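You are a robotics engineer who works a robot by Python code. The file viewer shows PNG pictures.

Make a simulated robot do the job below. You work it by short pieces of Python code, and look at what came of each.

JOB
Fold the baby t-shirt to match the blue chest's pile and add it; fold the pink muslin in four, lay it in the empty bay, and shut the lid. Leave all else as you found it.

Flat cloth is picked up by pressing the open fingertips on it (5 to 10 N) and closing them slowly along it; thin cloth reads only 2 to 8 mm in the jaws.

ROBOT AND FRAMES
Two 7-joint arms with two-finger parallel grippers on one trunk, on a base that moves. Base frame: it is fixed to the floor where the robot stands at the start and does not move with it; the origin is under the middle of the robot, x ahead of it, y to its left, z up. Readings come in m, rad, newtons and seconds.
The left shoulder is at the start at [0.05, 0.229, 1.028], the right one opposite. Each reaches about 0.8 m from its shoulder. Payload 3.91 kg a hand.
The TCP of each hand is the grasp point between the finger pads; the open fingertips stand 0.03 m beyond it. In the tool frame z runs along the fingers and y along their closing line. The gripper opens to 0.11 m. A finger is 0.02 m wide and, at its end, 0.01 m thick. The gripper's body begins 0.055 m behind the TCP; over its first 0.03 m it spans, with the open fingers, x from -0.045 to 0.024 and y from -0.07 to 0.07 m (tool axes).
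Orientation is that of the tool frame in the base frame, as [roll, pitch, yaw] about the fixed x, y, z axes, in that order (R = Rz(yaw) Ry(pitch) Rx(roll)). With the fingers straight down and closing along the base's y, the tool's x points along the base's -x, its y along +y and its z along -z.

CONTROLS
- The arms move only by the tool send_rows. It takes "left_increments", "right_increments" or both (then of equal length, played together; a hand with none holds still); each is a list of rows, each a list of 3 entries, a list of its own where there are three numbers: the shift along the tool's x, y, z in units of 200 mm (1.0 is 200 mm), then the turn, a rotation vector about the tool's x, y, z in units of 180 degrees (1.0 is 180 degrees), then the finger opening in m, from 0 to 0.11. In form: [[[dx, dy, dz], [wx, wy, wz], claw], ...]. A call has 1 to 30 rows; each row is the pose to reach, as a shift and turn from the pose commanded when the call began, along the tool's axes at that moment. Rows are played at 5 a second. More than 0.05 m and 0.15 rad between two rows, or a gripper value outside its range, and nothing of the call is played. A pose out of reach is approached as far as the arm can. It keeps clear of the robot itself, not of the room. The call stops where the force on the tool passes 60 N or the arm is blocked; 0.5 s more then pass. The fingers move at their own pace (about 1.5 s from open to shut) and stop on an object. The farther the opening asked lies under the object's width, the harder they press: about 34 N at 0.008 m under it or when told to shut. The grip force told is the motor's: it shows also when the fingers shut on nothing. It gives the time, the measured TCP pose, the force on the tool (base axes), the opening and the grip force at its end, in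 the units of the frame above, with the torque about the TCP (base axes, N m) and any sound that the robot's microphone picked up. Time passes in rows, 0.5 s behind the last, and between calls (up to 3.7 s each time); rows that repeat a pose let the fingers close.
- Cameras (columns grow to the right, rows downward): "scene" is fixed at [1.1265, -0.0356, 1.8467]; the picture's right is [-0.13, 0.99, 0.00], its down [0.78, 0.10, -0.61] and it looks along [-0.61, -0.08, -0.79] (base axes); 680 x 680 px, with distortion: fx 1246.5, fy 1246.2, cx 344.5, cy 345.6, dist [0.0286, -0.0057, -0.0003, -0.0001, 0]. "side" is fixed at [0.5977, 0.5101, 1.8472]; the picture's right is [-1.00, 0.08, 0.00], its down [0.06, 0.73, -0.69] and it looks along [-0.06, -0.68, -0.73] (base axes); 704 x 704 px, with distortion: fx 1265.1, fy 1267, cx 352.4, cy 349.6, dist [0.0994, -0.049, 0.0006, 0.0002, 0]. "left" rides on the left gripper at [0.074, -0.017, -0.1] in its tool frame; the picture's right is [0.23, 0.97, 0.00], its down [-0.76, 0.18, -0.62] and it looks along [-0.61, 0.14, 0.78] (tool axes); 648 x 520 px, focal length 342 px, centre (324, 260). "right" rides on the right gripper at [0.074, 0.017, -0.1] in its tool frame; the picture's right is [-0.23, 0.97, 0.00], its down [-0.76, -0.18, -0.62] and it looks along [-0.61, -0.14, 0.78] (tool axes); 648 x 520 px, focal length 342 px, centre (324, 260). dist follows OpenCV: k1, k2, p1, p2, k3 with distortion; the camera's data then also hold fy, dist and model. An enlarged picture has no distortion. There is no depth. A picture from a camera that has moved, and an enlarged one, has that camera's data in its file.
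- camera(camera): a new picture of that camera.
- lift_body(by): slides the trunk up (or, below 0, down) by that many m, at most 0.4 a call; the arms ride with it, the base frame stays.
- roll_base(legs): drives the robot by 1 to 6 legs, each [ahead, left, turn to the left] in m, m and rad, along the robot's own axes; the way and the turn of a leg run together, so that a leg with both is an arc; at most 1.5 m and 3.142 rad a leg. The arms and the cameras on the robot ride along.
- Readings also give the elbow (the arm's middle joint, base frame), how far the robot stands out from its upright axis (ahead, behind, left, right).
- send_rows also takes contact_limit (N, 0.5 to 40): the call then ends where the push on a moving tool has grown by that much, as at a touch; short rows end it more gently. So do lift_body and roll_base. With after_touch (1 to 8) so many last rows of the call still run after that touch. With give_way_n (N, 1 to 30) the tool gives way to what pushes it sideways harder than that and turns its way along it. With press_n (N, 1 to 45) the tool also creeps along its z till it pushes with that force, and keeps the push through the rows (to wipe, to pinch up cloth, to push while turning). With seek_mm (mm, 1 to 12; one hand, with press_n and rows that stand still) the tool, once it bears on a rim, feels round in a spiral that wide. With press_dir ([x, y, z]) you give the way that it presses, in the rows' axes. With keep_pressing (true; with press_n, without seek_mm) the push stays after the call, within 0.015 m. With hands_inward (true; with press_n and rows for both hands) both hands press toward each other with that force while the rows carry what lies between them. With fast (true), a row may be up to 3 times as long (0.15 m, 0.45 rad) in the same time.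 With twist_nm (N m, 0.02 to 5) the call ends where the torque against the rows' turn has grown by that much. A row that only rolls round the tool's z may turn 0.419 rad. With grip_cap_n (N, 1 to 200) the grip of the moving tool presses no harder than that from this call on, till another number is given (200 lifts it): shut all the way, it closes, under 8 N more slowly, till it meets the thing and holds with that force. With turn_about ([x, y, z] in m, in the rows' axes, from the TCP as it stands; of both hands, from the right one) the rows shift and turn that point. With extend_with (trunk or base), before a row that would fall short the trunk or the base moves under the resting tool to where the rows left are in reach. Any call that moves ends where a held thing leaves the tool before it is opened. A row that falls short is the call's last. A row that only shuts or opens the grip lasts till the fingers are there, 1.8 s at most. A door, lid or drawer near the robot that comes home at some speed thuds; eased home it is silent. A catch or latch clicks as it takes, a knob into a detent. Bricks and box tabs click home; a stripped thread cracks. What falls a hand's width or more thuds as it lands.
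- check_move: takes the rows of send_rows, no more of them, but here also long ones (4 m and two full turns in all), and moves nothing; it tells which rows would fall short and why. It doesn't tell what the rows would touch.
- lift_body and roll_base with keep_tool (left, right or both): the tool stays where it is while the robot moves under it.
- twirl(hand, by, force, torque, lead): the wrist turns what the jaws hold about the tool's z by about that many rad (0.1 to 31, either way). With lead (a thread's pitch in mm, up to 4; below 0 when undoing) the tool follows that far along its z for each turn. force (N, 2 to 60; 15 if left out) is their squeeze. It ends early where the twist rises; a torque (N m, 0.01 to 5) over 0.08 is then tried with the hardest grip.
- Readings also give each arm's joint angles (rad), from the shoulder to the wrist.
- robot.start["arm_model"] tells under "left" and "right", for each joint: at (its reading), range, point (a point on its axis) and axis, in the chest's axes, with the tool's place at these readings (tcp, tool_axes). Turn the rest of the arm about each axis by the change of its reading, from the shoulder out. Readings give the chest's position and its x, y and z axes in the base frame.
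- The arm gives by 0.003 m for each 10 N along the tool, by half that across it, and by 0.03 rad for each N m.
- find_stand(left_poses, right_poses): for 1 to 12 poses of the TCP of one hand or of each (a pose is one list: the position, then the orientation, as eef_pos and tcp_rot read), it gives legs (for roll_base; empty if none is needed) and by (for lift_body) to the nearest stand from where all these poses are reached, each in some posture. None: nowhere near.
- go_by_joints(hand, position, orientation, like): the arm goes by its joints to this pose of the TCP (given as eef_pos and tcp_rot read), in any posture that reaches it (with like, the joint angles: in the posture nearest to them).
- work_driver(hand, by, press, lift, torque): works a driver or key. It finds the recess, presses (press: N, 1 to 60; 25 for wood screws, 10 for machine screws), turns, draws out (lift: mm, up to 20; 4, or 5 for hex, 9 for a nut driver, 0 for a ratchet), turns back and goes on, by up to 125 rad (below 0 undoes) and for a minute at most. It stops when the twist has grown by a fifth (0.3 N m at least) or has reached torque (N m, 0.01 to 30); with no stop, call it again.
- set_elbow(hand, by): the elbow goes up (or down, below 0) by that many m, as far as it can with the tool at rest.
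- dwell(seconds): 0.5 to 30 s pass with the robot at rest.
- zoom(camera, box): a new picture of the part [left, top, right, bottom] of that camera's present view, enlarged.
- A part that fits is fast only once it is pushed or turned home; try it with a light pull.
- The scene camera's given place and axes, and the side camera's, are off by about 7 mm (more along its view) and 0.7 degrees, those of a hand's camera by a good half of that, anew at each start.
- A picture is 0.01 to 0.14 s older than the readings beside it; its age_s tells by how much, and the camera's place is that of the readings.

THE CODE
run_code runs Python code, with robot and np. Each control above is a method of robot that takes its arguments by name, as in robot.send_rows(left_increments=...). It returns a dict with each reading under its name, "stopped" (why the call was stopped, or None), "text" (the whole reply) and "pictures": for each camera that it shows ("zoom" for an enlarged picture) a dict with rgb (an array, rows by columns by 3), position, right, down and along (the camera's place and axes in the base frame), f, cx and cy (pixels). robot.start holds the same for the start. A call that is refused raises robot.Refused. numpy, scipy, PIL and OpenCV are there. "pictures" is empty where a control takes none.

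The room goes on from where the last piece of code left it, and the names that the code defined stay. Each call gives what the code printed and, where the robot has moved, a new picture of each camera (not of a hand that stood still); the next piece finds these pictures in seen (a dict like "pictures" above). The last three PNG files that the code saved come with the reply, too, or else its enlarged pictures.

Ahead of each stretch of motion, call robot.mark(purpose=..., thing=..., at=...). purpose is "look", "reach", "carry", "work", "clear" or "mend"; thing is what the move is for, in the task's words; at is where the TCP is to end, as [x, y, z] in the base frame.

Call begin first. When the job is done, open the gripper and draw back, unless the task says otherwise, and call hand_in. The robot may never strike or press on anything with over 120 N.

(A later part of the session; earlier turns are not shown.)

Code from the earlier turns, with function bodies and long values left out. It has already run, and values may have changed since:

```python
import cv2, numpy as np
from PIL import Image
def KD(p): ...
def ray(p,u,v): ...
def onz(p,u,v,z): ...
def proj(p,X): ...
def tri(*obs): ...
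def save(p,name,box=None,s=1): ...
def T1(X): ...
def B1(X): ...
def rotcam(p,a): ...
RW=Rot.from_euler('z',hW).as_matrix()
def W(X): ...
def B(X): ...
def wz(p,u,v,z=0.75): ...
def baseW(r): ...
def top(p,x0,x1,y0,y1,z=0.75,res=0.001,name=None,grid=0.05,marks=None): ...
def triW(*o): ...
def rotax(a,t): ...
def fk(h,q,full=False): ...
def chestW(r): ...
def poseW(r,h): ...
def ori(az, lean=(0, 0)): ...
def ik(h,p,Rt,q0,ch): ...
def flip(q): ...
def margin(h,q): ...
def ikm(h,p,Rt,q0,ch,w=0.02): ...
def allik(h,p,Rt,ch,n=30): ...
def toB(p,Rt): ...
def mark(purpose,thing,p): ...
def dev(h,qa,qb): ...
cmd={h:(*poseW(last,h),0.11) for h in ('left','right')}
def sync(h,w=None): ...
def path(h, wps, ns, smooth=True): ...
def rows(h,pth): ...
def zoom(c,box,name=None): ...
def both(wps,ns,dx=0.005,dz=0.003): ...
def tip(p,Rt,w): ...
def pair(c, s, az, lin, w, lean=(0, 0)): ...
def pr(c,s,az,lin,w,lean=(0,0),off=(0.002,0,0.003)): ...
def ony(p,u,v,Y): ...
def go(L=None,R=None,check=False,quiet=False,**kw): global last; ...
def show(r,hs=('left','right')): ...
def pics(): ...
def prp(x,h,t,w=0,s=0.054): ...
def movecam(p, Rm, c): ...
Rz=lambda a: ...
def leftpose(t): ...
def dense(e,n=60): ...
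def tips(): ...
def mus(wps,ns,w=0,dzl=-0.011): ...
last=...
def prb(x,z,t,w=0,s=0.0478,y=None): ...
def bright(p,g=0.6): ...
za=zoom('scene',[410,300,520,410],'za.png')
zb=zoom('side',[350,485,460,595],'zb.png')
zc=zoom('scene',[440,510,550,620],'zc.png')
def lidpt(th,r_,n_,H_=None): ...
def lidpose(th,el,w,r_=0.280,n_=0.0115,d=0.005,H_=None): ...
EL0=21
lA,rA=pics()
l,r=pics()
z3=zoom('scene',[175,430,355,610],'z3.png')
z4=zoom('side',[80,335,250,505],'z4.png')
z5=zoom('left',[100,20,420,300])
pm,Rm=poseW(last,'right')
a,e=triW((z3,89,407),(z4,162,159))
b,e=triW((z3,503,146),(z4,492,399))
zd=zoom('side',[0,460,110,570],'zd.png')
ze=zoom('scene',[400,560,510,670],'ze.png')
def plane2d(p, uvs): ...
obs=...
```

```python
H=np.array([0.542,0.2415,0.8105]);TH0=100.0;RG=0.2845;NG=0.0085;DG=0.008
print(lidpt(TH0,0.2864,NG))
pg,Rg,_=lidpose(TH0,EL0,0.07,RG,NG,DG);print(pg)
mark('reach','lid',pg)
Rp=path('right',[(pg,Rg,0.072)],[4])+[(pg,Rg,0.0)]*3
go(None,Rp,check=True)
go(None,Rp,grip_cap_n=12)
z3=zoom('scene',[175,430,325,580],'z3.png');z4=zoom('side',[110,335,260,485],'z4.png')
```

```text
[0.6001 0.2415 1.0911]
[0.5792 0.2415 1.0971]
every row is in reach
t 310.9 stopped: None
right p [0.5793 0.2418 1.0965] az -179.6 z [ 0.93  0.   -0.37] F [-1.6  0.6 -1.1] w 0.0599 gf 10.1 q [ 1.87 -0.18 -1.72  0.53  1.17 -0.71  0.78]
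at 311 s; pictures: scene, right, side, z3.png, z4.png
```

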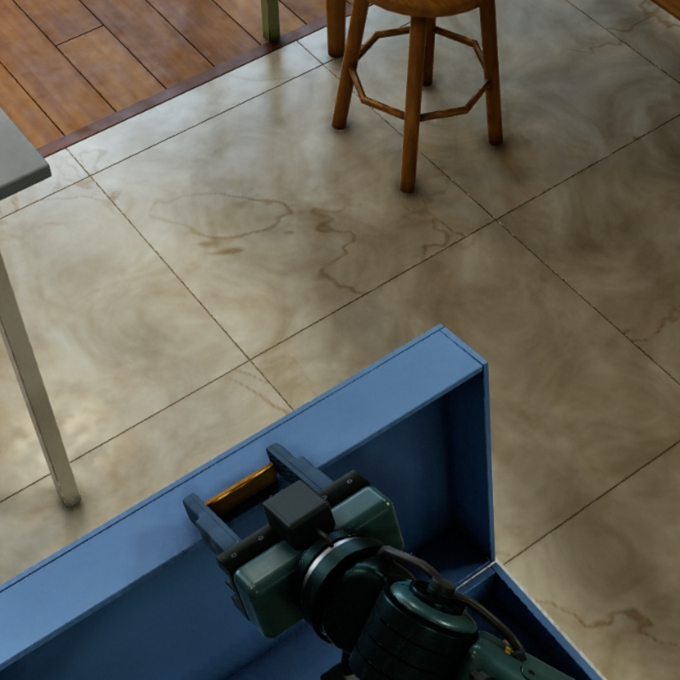

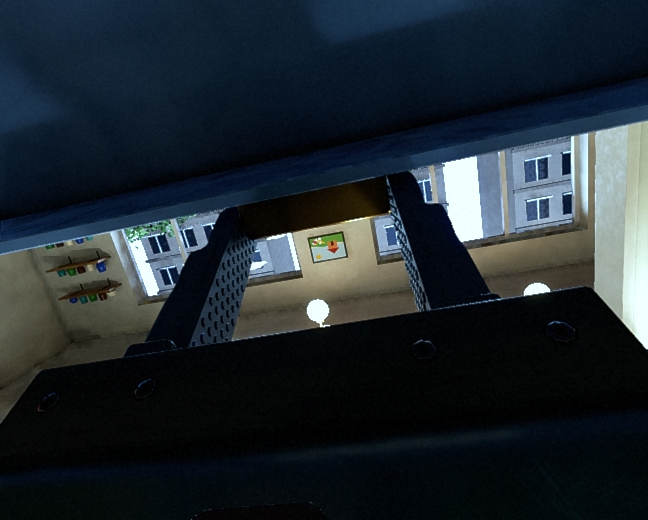

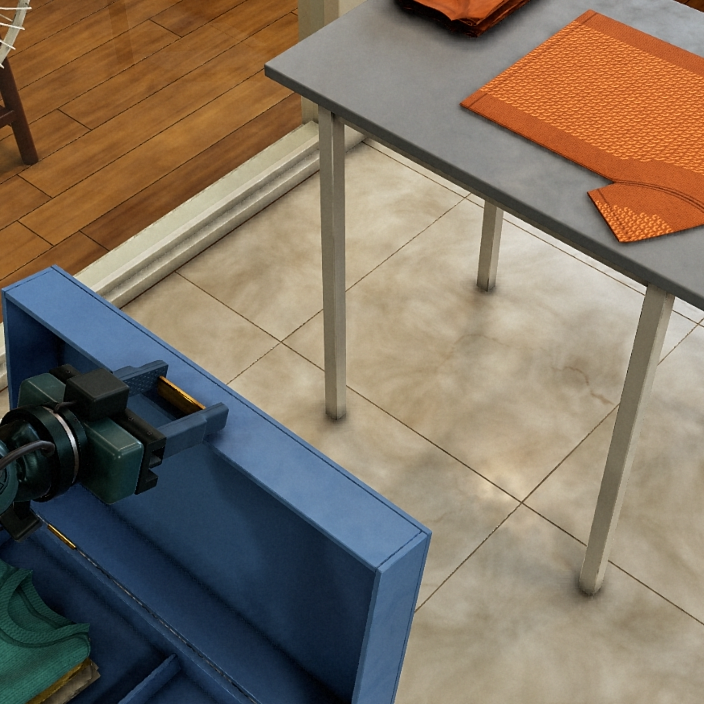

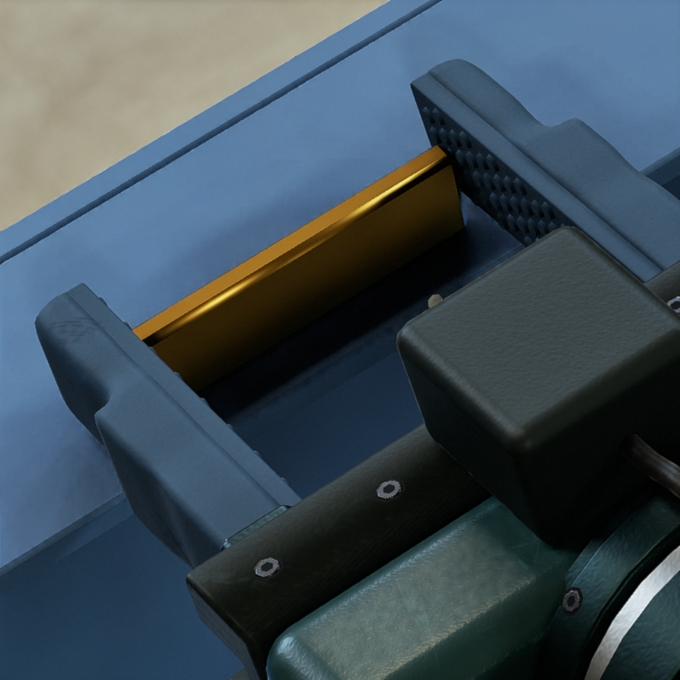

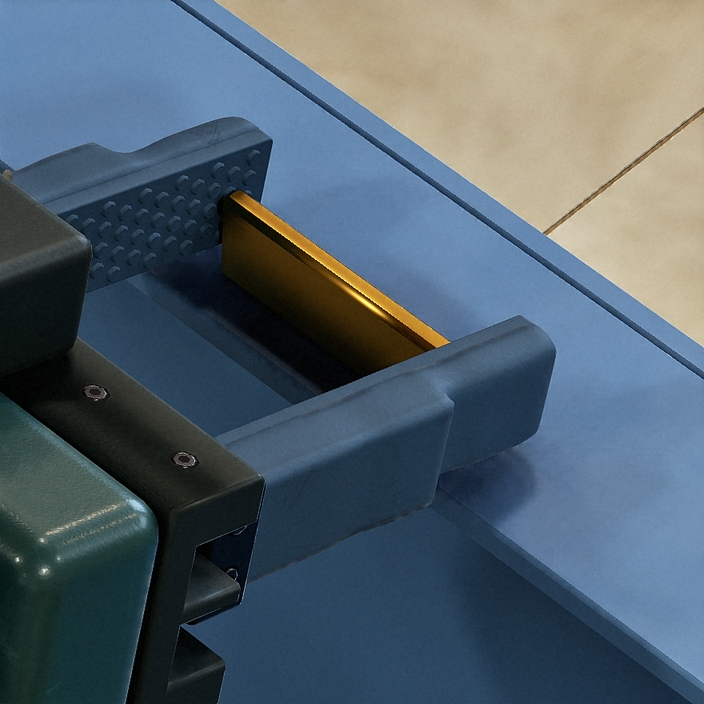

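```python
def elv(th): return EL0+(45-EL0)*(TH0-th)/TH0
def arc(t0,t1,n,r0,r1,H_=None):
    s=np.arange(1,n+1)/n;s=0.5*s+0.5*(3*s**2-2*s**3)
    return [lidpose(t0+(t1-t0)*a,elv(t0+(t1-t0)*a),0.0,r0+(r1-r0)*a,NG,DG,H_) for a in s]
Rp=arc(TH0,60,12,RG,RG-0.001)
mark('work','lid',lidpose(0,45,0,RG,NG,DG)[0])
go(None,Rp,check=True)
go(None,Rp)
l,r=pics()
z5=zoom('right',[200,110,440,300]);Image.fromarray(bright(z5)[::-1,::-1]).save('z5.png')
```

```text
every row is in reach
t 313.7 stopped: None
right p [0.389  0.2411 1.0705] az 179.9 z [ 0.86  0.   -0.51] F [-0.6 -0.8 -3.8] w 0.0599 gf 10.2 q [ 2.12  0.3  -1.77  1.69  1.08 -1.12  1.38]
at 314 s; pictures: scene, right, side, z5.png
```

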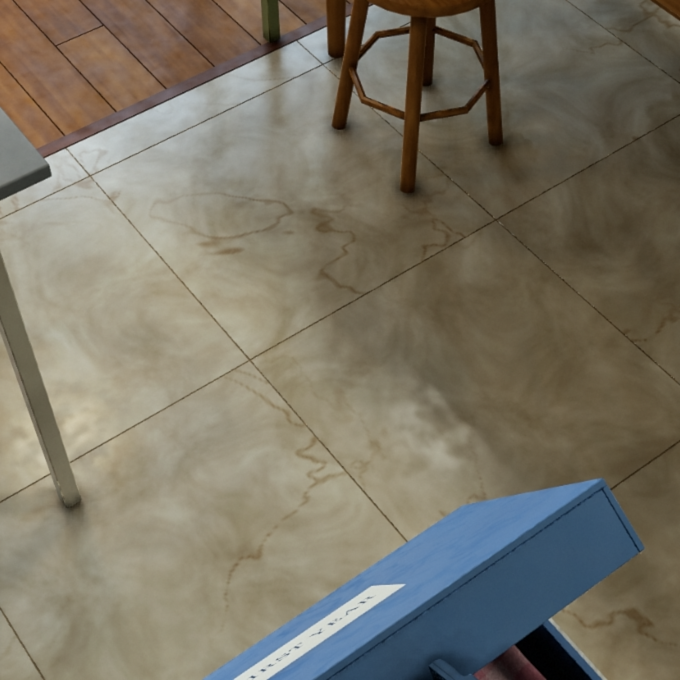

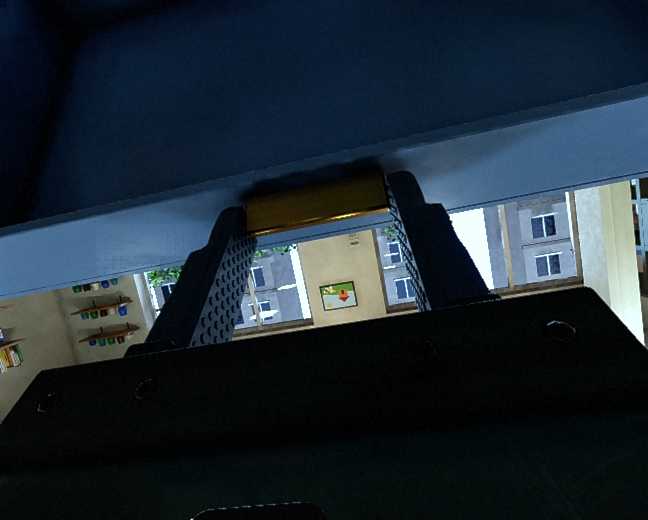

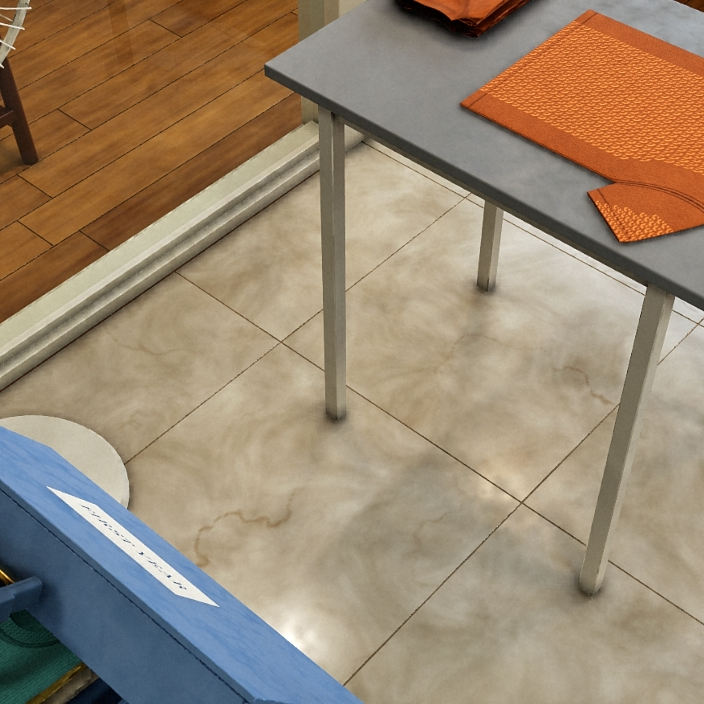

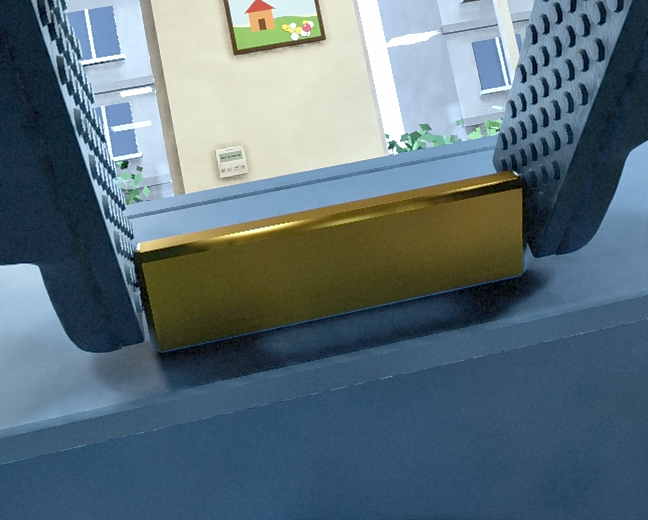

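```python
Rp=arc(60,3.5,16,RG-0.001,RG-0.002)
go(None,Rp,check=True)
go(None,Rp)
l,r=pics()
z5=zoom('right',[170,40,470,290]);Image.fromarray(bright(z5)[::-1,::-1]).save('z5.png')
Image.fromarray(bright(l)[::-1,::-1]).resize((1296,1040),Image.LANCZOS).save('l_now.png')
```

```text
every row is in reach
t 317.3 stopped: None
right p [0.2442 0.2404 0.8515] az 179.9 z [ 0.72 -0.   -0.69] F [-0.6 -2.4  0.7] w 0.0598 gf 9.8 q [ 1.86  0.33 -1.99  2.22  0.76 -1.31  1.9 ]
  >> heard: thud
at 317 s; pictures: scene, right, side, z5.png, l_now.png
```

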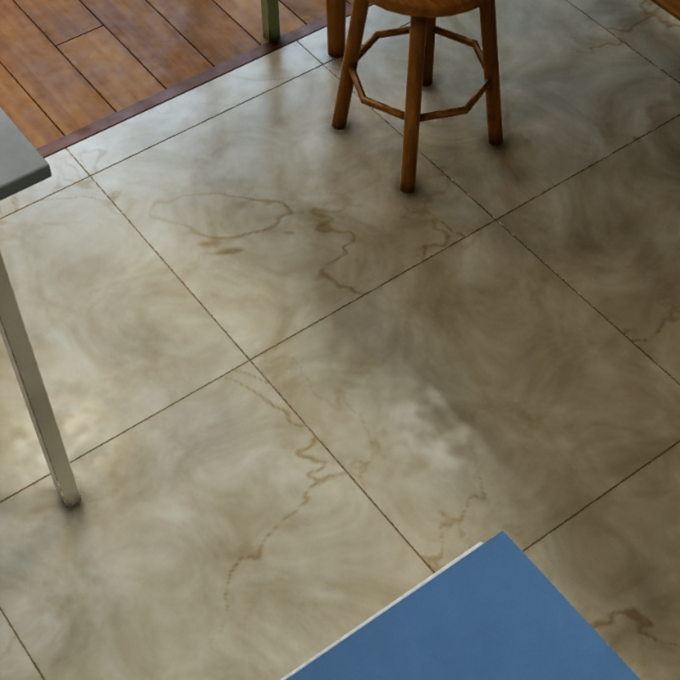

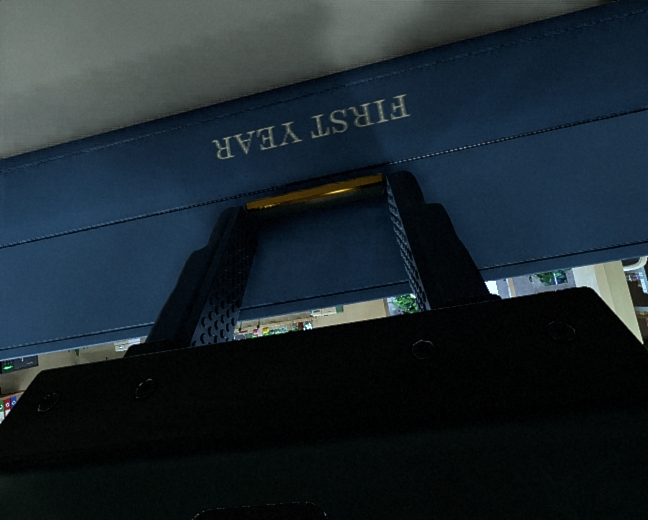

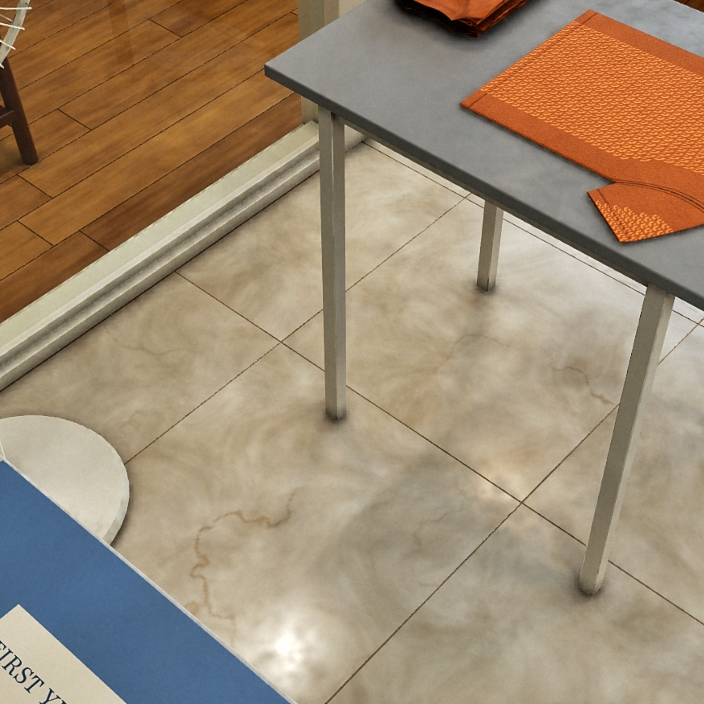

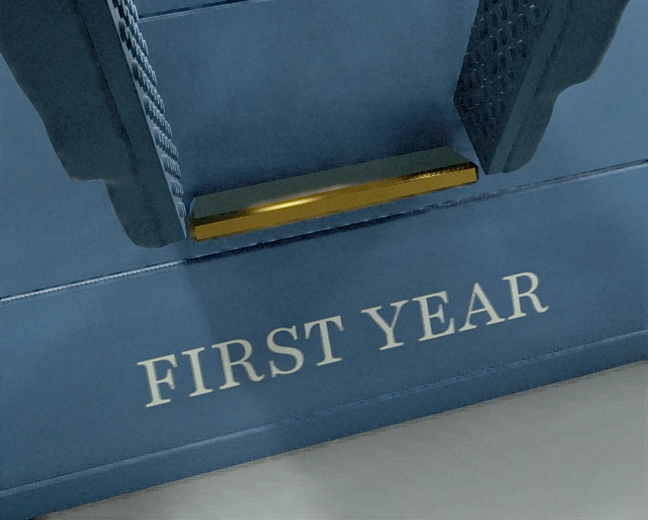

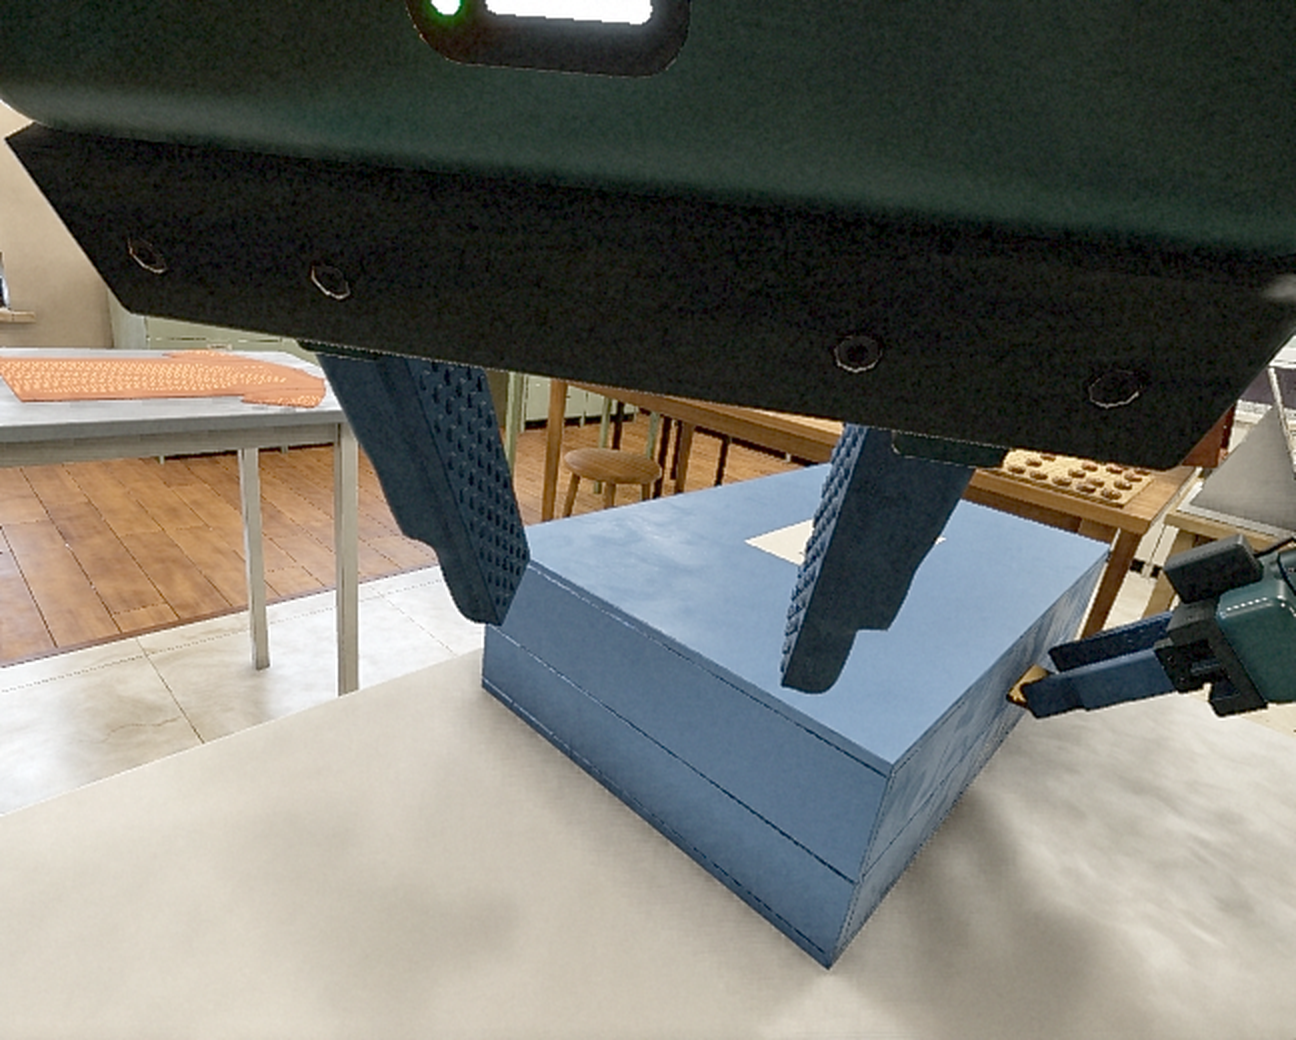

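```python
p0,R0,_=cmd['right']
Re=ori(180,(26,0));pe=tip((0.165,0.22,0.955),Re,0.095)
Rp=path('right',[(p0,R0,0.085),(p0-0.035*R0[:,2],R0,0.095),pe],[3,3,6])
mark('clear','lid',pe[0])
go(None,Rp,check=True)
go(None,Rp)
l,r=pics()
Image.fromarray(bright(r)[::-1,::-1]).resize((1296,1040),Image.LANCZOS).save('r_now.png')
z5=zoom('left',[80,20,420,300]);Image.fromarray(bright(z5)[::-1,::-1]).save('z5.png')
```

```text
every row is in reach
t 320.7 stopped: None
right p [0.1511 0.2197 0.9827] az -179.7 z [ 0.44 -0.   -0.9 ] F [-0.8 -0.1 -1.1] w 0.0952 gf 0.0 q [ 2.17  0.53 -1.61  2.3   1.68 -1.41  1.55]
at 321 s; pictures: scene, right, side, r_now.png, z5.png
```

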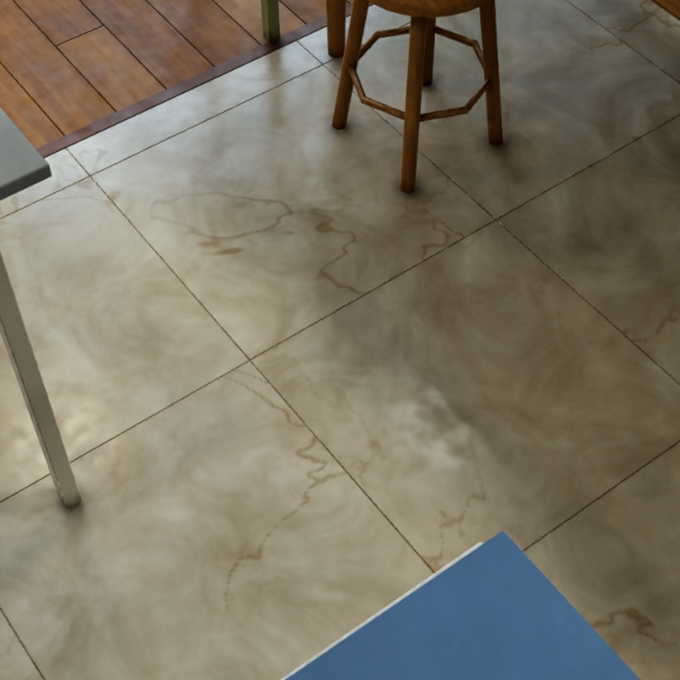

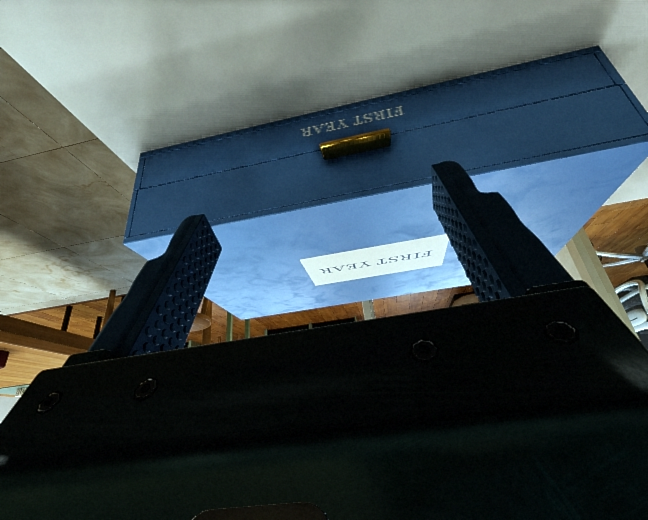

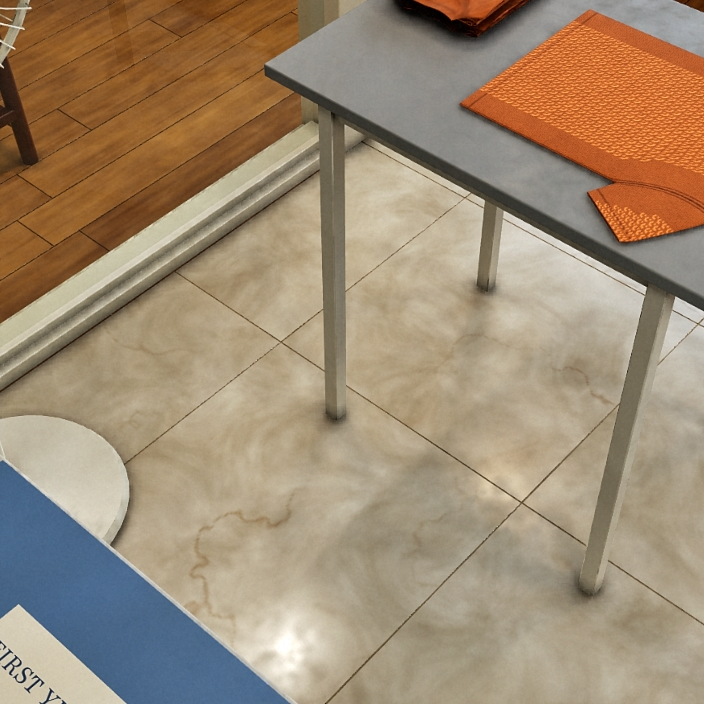

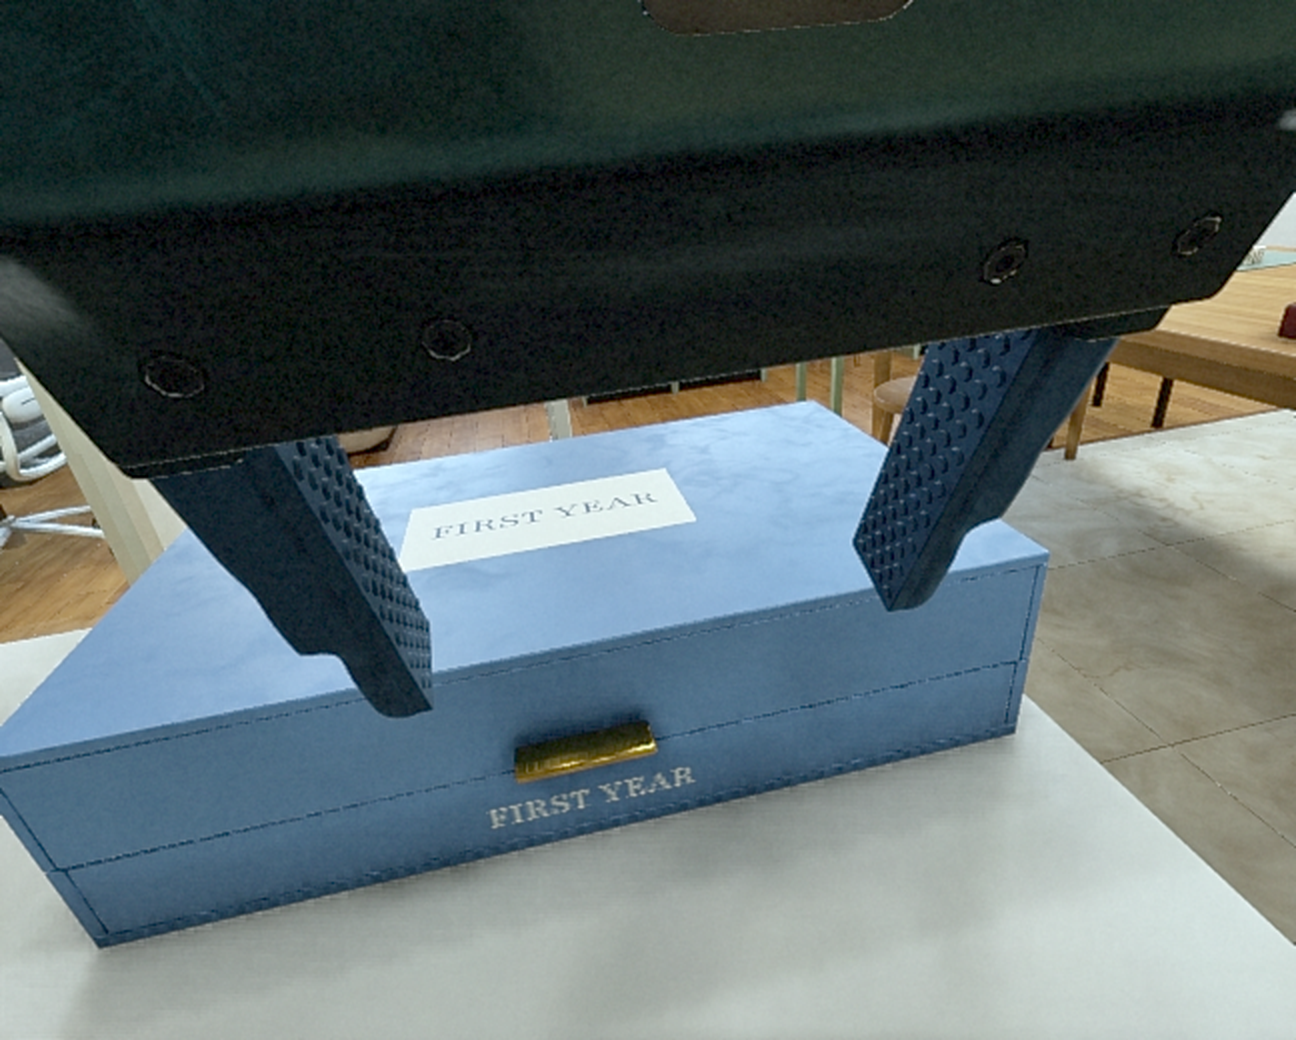

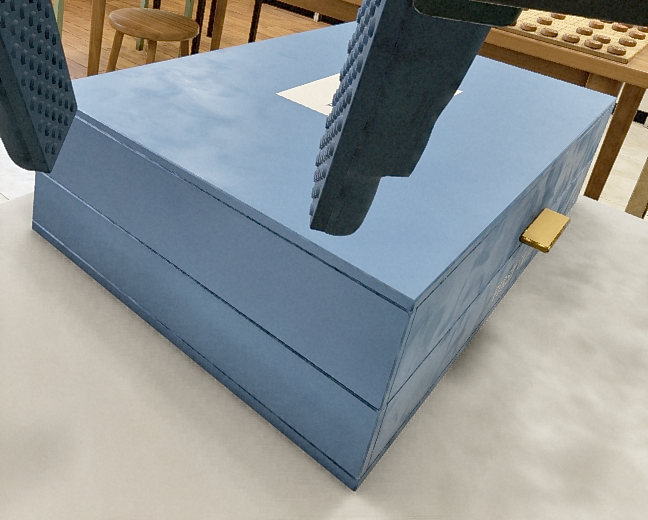

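Request:
hand_in()

```text
Handed in.
```

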